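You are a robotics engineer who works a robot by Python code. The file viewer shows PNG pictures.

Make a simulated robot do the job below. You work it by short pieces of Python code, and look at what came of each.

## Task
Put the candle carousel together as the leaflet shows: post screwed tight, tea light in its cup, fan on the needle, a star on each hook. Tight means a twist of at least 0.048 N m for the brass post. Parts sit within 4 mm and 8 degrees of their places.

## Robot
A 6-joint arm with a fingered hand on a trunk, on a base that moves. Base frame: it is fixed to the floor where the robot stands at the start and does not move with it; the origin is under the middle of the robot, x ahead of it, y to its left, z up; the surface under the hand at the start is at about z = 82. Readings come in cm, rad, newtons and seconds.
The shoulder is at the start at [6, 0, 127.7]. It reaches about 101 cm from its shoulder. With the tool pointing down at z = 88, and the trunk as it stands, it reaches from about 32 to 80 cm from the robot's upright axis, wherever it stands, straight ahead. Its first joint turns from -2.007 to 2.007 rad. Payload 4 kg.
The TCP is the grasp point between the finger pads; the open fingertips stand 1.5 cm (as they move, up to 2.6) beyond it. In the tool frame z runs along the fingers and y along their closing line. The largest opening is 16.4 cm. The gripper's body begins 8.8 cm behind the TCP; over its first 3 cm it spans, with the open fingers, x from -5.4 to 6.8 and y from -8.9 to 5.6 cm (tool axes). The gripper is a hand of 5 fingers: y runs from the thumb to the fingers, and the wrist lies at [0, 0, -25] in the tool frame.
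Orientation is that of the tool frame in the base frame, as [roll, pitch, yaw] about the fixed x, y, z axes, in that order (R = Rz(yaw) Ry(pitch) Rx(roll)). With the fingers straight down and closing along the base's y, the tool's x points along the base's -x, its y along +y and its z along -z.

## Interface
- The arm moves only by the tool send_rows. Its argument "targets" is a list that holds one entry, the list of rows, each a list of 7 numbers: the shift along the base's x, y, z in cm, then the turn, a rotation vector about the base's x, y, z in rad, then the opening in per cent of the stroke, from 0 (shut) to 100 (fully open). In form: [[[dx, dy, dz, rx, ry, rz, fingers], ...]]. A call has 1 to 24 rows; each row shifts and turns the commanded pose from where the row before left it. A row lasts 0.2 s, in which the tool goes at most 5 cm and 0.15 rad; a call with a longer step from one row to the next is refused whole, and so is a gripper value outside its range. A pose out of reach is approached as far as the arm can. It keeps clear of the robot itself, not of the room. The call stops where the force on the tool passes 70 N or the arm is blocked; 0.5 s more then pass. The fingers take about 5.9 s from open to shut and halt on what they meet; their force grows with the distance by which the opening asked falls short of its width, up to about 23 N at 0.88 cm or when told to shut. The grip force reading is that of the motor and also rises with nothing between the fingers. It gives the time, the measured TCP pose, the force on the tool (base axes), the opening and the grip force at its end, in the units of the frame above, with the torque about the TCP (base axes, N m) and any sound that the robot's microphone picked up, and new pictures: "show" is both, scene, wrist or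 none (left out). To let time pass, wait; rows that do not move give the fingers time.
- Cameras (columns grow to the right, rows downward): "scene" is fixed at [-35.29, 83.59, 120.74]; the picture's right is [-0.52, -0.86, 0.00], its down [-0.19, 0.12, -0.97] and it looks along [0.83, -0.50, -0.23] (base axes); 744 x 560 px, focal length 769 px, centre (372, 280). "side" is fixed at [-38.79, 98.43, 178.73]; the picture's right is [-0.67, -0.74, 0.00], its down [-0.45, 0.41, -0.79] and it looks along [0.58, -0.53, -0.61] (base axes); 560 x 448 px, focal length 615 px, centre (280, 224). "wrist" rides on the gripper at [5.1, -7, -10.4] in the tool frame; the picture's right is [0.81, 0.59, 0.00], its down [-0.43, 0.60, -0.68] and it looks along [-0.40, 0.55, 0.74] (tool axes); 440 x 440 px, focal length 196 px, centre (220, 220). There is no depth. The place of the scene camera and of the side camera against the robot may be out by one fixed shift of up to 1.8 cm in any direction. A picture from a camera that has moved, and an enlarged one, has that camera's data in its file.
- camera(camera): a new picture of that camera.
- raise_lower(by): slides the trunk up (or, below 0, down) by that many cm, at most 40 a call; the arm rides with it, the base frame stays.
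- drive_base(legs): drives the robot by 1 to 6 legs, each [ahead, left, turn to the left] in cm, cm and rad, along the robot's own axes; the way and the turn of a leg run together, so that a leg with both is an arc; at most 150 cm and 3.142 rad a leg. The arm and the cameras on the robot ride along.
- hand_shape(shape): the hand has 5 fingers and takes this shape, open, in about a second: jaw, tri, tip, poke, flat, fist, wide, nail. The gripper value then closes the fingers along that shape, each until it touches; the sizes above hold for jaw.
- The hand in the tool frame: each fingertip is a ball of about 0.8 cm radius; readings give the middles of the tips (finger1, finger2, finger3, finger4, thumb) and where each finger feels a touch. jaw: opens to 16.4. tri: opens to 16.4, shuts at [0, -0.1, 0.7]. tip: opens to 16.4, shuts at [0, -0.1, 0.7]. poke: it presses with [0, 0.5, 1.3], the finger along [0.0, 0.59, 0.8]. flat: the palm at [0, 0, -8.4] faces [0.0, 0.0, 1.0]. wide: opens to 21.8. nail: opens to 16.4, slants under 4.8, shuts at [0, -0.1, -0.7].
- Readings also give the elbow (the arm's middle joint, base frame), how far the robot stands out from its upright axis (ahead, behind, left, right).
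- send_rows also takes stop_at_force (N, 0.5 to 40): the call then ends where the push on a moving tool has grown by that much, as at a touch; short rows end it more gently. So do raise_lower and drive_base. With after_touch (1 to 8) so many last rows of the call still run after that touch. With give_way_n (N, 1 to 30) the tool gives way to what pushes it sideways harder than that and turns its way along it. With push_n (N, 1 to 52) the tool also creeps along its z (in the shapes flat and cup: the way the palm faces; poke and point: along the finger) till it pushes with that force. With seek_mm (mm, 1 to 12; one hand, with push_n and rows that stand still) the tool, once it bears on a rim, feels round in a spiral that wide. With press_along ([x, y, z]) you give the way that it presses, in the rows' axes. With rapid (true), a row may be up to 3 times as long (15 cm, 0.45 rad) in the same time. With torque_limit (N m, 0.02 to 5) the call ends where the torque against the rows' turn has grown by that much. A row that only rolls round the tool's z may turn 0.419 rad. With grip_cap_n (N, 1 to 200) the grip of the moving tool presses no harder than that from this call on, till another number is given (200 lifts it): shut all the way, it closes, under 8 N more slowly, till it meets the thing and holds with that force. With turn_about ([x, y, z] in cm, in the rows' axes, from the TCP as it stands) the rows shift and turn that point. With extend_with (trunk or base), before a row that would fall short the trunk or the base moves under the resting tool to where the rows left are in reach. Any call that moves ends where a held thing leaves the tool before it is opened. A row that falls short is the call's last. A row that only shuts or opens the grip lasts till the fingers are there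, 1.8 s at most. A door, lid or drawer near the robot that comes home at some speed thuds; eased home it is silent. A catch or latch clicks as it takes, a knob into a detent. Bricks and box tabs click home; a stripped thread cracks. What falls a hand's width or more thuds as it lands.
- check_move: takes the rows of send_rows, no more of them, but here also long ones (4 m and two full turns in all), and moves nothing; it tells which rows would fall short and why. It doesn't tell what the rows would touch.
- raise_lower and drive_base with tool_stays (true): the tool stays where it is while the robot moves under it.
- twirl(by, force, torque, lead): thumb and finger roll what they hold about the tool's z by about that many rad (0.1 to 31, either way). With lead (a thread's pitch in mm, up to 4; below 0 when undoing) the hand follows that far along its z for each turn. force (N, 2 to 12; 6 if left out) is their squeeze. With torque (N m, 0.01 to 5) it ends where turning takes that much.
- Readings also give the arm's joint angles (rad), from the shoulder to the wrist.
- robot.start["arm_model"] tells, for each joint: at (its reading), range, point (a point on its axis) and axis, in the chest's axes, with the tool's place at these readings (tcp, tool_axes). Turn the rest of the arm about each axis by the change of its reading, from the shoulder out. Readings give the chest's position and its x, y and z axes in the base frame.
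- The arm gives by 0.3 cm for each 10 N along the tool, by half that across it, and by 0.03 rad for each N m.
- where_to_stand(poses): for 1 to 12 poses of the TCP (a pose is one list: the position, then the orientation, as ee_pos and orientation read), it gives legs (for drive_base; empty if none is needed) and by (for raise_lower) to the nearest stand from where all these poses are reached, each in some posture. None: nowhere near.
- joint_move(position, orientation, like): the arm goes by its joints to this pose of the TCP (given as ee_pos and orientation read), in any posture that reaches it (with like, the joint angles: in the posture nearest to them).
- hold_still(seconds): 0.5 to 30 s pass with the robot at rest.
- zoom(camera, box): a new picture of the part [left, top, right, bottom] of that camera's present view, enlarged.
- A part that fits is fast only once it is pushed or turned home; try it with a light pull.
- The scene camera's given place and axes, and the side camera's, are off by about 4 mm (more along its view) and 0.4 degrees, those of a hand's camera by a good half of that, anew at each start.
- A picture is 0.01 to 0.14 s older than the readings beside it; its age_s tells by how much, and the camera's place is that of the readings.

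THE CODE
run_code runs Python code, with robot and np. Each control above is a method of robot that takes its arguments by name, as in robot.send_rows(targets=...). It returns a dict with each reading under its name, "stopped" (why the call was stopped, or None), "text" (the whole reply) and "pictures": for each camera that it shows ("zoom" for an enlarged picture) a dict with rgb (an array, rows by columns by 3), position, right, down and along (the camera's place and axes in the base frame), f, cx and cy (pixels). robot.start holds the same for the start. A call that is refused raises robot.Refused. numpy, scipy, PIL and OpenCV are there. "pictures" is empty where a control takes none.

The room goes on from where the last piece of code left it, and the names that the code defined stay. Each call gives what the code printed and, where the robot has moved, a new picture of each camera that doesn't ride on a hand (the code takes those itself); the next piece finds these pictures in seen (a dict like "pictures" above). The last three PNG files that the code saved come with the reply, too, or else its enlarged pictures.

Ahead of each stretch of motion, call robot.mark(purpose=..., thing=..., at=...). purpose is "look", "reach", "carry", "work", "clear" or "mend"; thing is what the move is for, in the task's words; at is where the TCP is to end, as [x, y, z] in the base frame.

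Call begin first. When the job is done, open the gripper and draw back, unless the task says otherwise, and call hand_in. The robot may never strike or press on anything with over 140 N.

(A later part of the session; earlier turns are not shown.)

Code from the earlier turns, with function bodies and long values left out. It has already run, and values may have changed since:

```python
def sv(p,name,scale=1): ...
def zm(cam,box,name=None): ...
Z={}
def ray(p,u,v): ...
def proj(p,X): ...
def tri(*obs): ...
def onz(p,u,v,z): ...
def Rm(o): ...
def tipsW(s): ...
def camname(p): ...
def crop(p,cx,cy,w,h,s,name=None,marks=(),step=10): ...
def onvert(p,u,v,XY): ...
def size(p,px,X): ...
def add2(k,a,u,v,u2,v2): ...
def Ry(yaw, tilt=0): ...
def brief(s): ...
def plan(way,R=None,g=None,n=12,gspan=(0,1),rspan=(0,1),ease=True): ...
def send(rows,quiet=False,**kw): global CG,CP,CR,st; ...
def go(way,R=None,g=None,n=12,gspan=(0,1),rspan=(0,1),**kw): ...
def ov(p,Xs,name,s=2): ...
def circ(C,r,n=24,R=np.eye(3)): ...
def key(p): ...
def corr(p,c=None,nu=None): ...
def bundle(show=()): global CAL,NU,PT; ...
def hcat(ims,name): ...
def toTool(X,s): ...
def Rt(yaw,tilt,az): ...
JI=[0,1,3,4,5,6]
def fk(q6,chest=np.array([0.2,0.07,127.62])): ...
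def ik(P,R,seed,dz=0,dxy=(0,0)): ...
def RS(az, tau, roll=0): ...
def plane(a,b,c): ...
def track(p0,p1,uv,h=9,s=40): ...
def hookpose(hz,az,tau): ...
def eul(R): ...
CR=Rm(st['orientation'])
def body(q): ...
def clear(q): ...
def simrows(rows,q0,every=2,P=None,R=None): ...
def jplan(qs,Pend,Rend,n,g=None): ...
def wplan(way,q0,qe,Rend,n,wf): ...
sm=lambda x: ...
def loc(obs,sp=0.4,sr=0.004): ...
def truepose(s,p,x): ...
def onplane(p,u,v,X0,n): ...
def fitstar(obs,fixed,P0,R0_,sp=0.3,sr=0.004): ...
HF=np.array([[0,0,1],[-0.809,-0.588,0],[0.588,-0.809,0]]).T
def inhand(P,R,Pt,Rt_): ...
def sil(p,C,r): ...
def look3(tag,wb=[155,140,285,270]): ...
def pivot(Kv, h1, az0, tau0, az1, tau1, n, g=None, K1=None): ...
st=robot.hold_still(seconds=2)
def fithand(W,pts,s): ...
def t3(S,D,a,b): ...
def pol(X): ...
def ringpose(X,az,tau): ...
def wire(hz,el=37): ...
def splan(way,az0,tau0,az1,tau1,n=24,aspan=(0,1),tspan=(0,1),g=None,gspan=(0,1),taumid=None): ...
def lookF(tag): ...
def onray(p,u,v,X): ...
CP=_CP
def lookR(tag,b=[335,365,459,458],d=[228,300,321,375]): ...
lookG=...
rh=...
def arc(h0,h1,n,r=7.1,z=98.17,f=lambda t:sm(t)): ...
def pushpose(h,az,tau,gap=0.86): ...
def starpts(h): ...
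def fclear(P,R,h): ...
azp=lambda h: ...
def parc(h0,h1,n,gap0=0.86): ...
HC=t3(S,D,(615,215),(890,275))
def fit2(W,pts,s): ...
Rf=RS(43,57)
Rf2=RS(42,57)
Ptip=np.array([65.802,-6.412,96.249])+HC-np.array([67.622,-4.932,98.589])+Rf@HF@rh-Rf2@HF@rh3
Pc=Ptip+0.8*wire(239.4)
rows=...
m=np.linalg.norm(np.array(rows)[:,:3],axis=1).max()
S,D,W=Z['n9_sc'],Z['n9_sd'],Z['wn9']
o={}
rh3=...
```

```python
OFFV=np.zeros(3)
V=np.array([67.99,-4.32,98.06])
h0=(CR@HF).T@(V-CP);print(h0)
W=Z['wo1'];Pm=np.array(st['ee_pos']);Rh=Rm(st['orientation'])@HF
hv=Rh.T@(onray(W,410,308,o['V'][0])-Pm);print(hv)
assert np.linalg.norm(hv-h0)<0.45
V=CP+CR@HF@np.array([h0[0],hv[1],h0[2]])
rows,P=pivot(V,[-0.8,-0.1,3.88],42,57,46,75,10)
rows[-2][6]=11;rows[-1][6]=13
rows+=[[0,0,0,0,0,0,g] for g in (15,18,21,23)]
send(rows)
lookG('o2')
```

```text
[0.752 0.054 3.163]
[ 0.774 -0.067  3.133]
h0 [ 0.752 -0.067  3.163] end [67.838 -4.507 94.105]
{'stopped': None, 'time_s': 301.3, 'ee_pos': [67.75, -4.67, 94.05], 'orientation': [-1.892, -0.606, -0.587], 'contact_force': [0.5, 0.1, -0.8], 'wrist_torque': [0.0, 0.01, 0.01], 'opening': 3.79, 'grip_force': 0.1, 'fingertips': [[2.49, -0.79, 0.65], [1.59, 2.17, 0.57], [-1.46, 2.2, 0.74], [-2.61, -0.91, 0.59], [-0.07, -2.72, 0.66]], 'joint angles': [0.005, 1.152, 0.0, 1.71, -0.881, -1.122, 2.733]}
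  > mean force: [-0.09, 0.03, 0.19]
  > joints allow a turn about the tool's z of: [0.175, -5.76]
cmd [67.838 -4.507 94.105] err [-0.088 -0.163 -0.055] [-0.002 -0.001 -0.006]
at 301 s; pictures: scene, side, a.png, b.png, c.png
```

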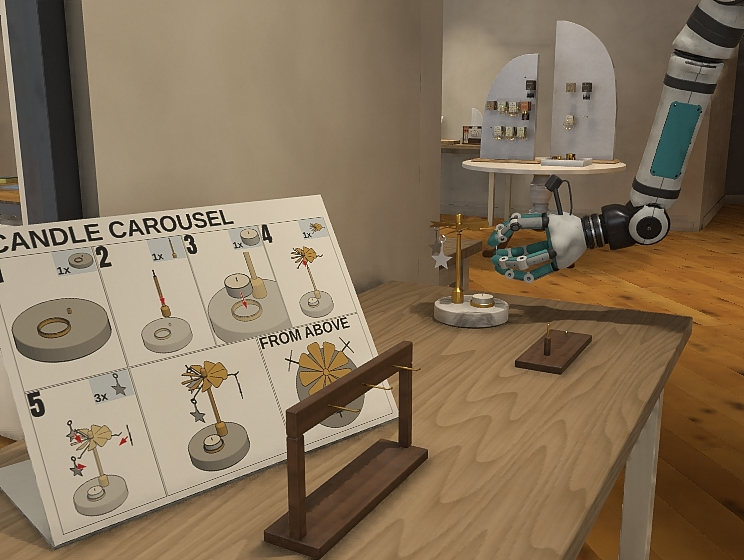

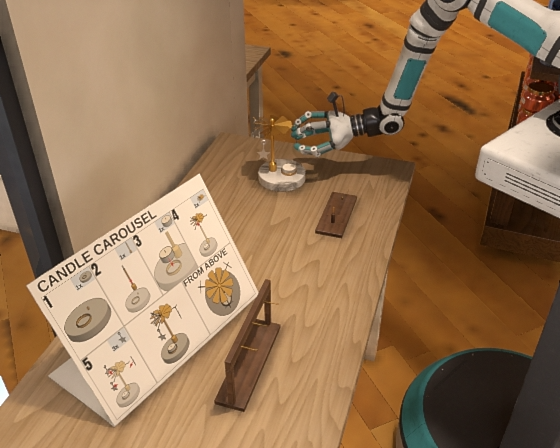

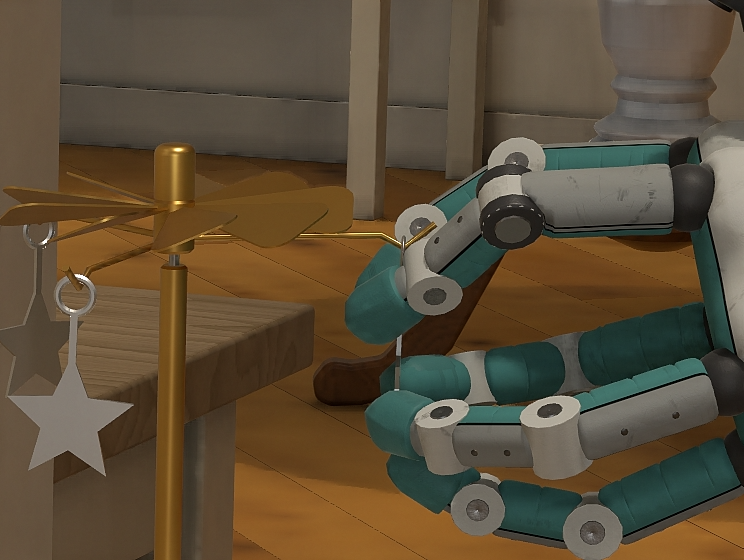

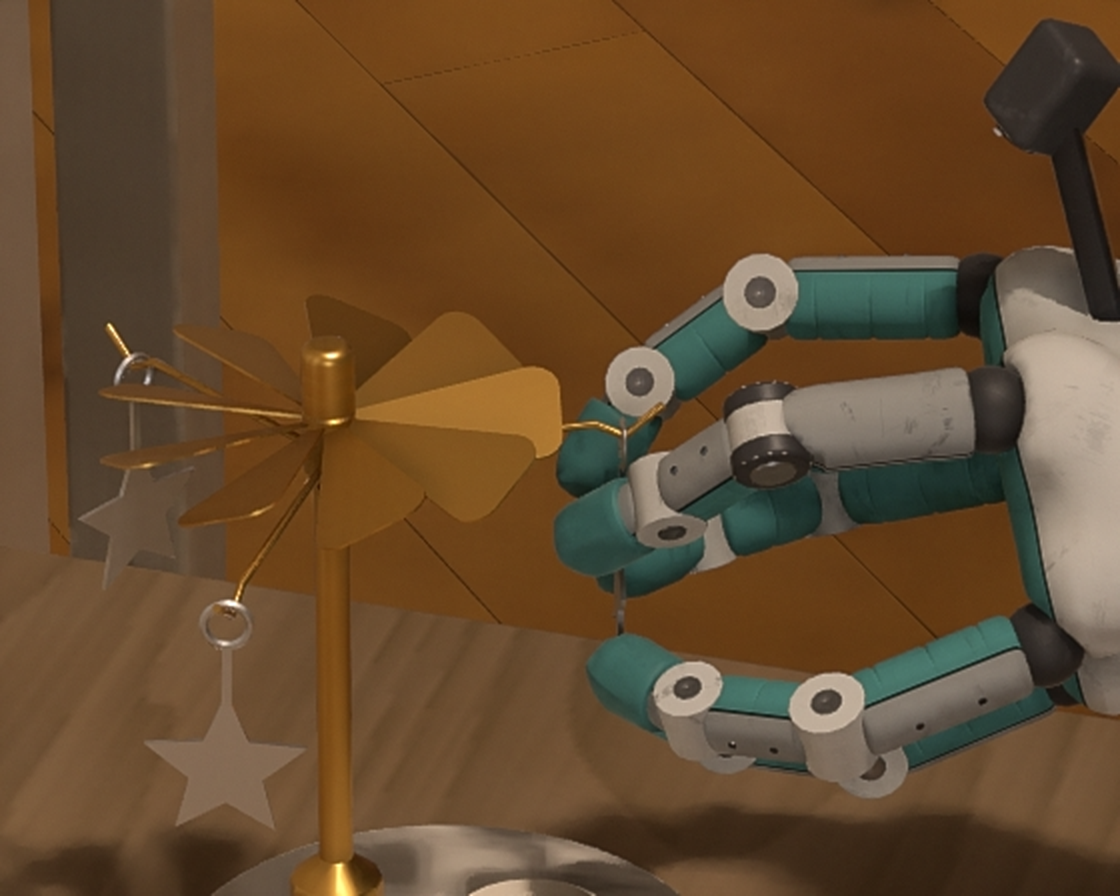

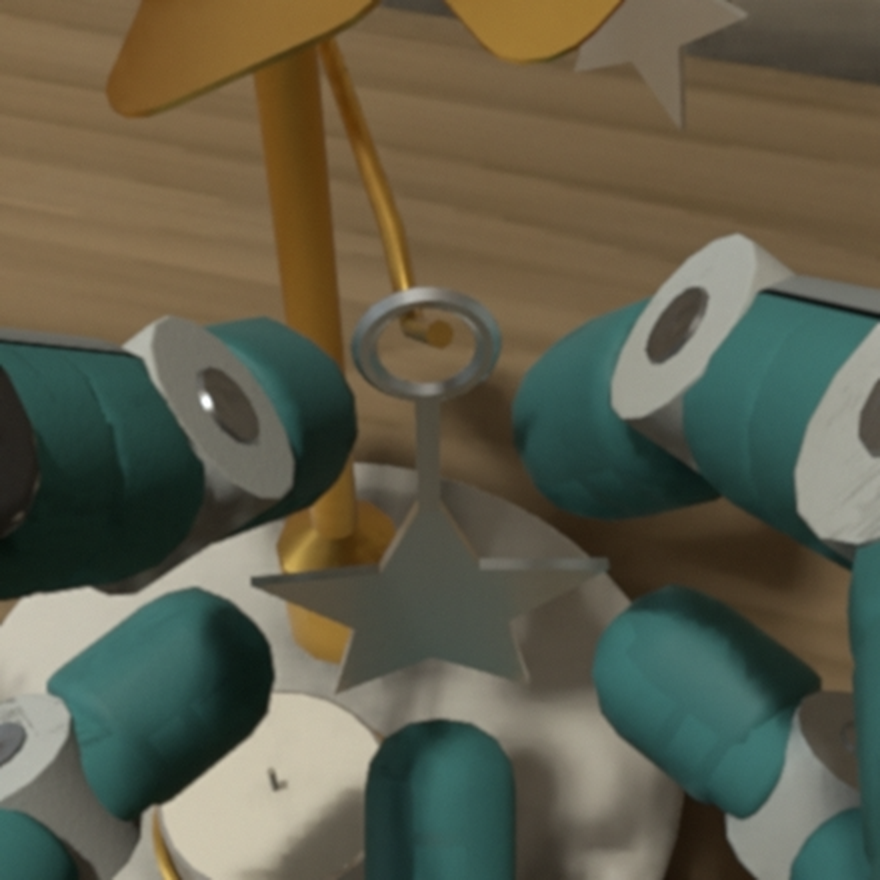

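```python
back=-np.array([np.cos(np.radians(46)),np.sin(np.radians(46)),0])
Pe=CP+14*back+[0,0,7]
rows=splan([CP+1.7*back+[0,0,-0.03],CP+3.6*back,Pe],46,75,42,68,16,aspan=(0.5,1),tspan=(0.5,1),g=50,gspan=(0.45,1))
qn=np.array(st['joint angles'])[JI];simrows(rows,qn,2)
t=robot.check_move(targets=[rows])['text'];print(t[:100]);assert t.startswith('every row is in reach')
robot.mark(purpose='clear',thing='candle carousel',at=list(map(float,Pe)))
send(rows)
Z['o3_sc']=zm('scene',[390,200,566,332],'a.png')
Z['o3_sd']=zm('side',[218,105,330,195]);sv(Z['o3_sd'],'b.png',2)
Z['wo3']=robot.camera(camera='wrist')['pictures']['wrist'];sv(Z['wo3'],'c.png',2)
```

```text
1 [67.2 -5.1 94.1] [ 0.02  1.15  1.72 -0.9  -1.13  2.73] 0.0 {'leaf': 41.4, 'rack': 52.7, 'fan': -1.3, 'stand': 18.8, 'deck': 25.9, 'table': 6.9}
3 [66.4 -6.  94.1] [ 0.04  1.14  1.75 -0.91 -1.15  2.72] 0.0 {'leaf': 41.9, 'rack': 53.0, 'fan': -0.4, 'stand': 18.6, 'deck': 25.7, 'table': 6.9}
5 [65.3 -7.2 94.1] [ 0.06  1.13  1.78 -0.93 -1.17  2.7 ] 0.0 {'leaf': 42.6, 'rack': 53.4, 'fan': 1.0, 'stand': 18.5, 'deck': 25.3, 'table': 6.9}
7 [63.9 -8.6 94.6] [ 0.1   1.11  1.83 -0.95 -1.19  2.68] 0.0 {'leaf': 43.6, 'rack': 53.9, 'fan': 3.1, 'stand': 18.6, 'deck': 24.5, 'table': 7.4}
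9 [ 62.3 -10.2  95.9] [ 0.13  1.05  1.91 -0.97 -1.18  2.67] 0.0 {'leaf': 44.7, 'rack': 54.5, 'fan': 4.7, 'stand': 19.1, 'deck': 23.6, 'table': 8.8}
11 [ 60.7 -11.9  97.7] [ 0.16  0.96  2.01 -0.99 -1.14  2.67] 0.0 {'leaf': 45.9, 'rack': 55.1, 'fan': 6.6, 'stand': 20.2, 'deck': 22.6, 'table': 10.8}
13 [ 59.2 -13.4  99.6] [ 0.19  0.87  2.09 -1.   -1.11  2.68] 0.0 {'leaf': 47.1, 'rack': 55.9, 'fan': 8.7, 'stand': 21.5, 'deck': 21.2, 'table': 12.8}
15 [ 58.1 -14.6 101.1] [ 0.21  0.8   2.15 -1.02 -1.08  2.69] 0.0 {'leaf': 48.1, 'rack': 56.6, 'fan': 10.5, 'stand': 22.7, 'deck': 20.4, 'table': 14.4}
max step 1.486099697491924 0.02171148822147977
every row is in reach
fingertips at the last pose, as now bent (base frame): [[60.1, -15.0, 102.8], 
{'stopped': None, 'time_s': 304.9, 'ee_pos': [58.02, -14.73, 101.43], 'orientation': [-2.036, -0.583, -0.574], 'contact_force': [0.3, 0.2, -0.4], 'wrist_torque': [0.01, 0.0, -0.03], 'opening': 8.09, 'grip_force': 0.0, 'fingertips': [[4.65, -1.48, 0.7], [2.78, 3.87, 0.6], [-2.8, 3.92, 0.79], [-4.63, -1.49, 0.61], [0.01, -4.88, 0.74]], 'joint angles': [0.216, 0.791, 0.0, 2.159, -1.019, -1.08, 2.683]}
  > joints allow a turn about the tool's z of: [0.175, -5.585]
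cmd [ 58.113 -14.577 101.105] err [-0.093 -0.153  0.325] [-0.005 -0.005 -0.003]
at 305 s; pictures: scene, side, a.png, b.png, c.png
```

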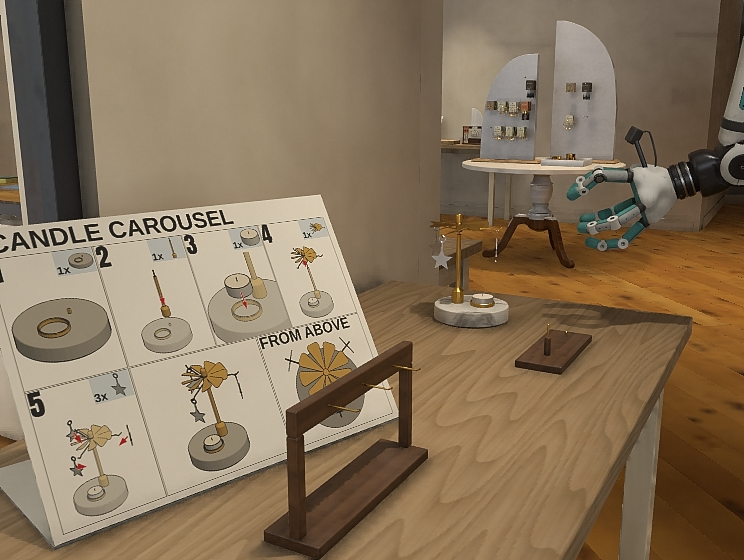

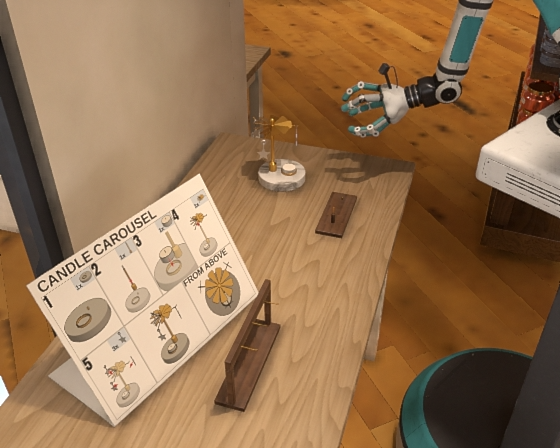

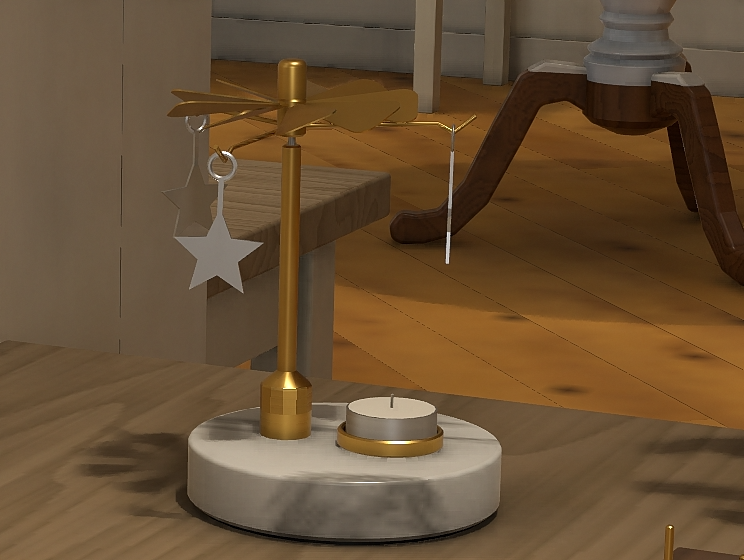

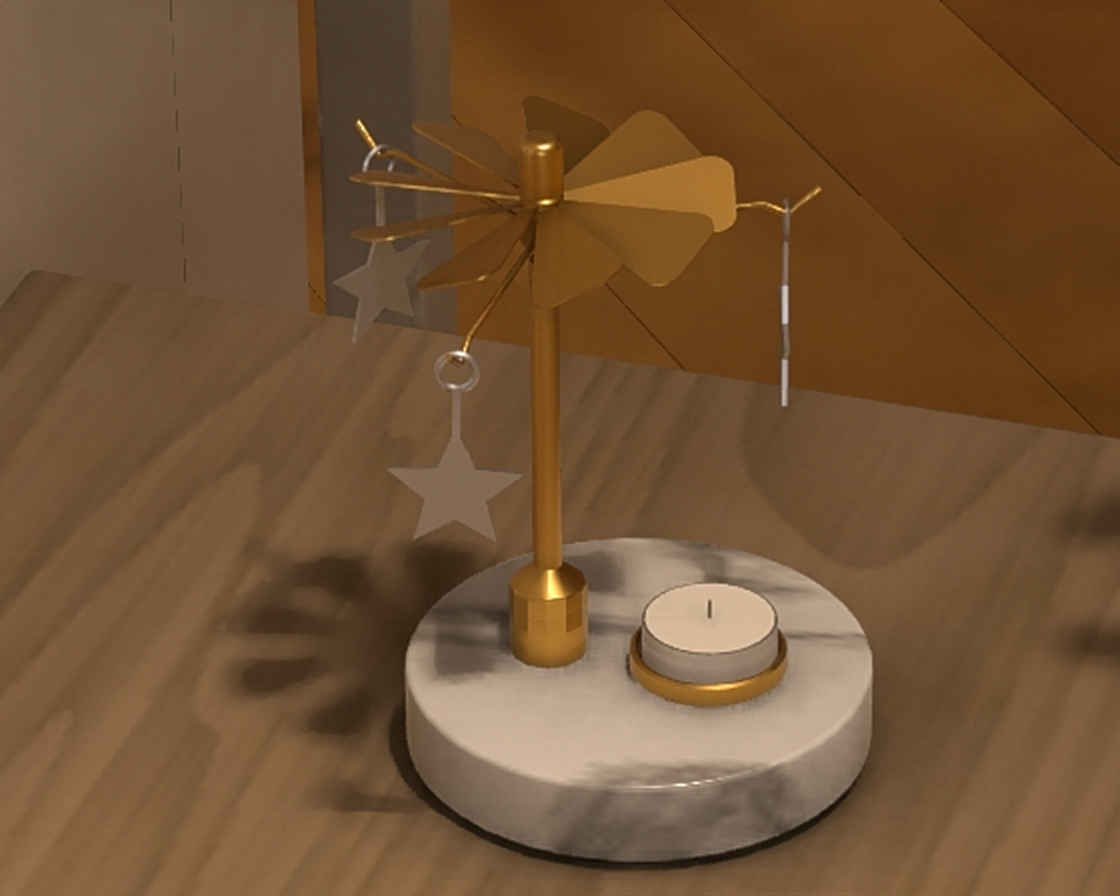

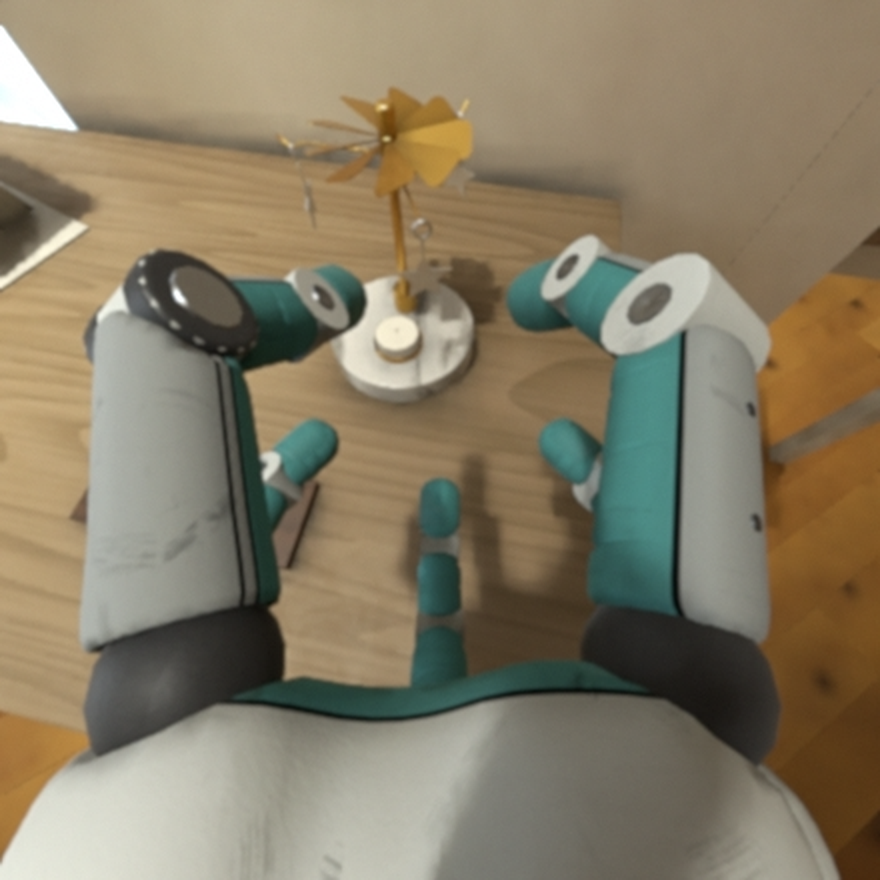

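```python
S,D=Z['o3_sc'],Z['o3_sd'];W=Z['wo3'];q=corr(W,None,{})
tB=tri((corr(S),215,149),(corr(D),452/2,358/2),(q,280/2,137/2));tC=tri((corr(S),476,116),(corr(D),820/2,188/2));tA=tri((corr(D),358/2,121/2),(q,467/2,100/2))
for t_ in (tA,tB,tC): print(pol(t_[0]),t_[1])
n_=np.cross(tB[0]-tA[0],tC[0]-tA[0]);n_/=np.linalg.norm(n_);print('fan tilt deg',np.degrees(np.arccos(abs(n_[2]))))
zm('scene',[0,190,420,550],'a.png')
zm('scene',[400,200,524,293],'b.png')
sv(zm('wrist',[125,30,255,160]),'c.png',2)
```

```text
(np.float64(7.76), np.float64(359.0), np.float64(98.37)) [0.074 0.074]
(np.float64(7.3), np.float64(118.8), np.float64(98.22)) [0.129 0.05  0.099]
(np.float64(7.64), np.float64(239.5), np.float64(98.55)) [0.005 0.005]
fan tilt deg 1.4544985115433033
at 305 s; pictures: a.png, b.png, c.png
```

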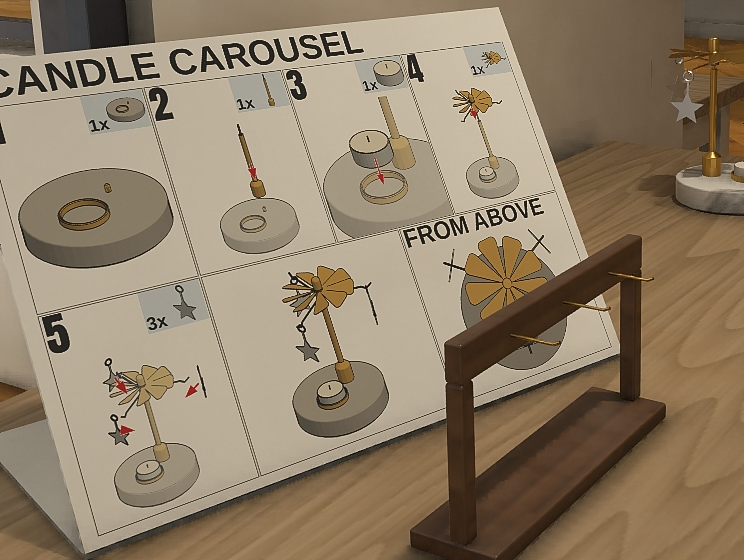

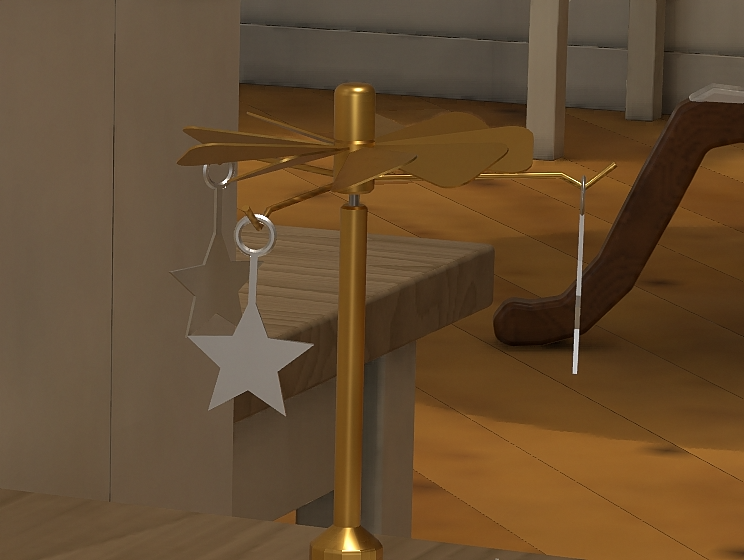

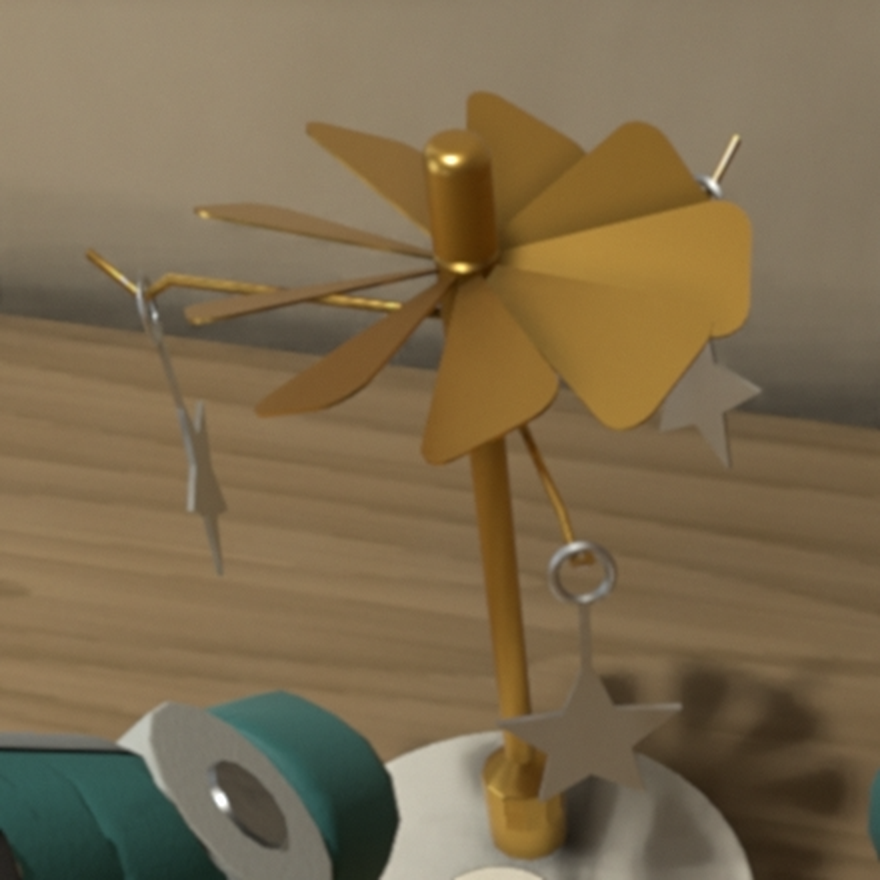

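Request:
hand_in()

```text
Handed in.
```

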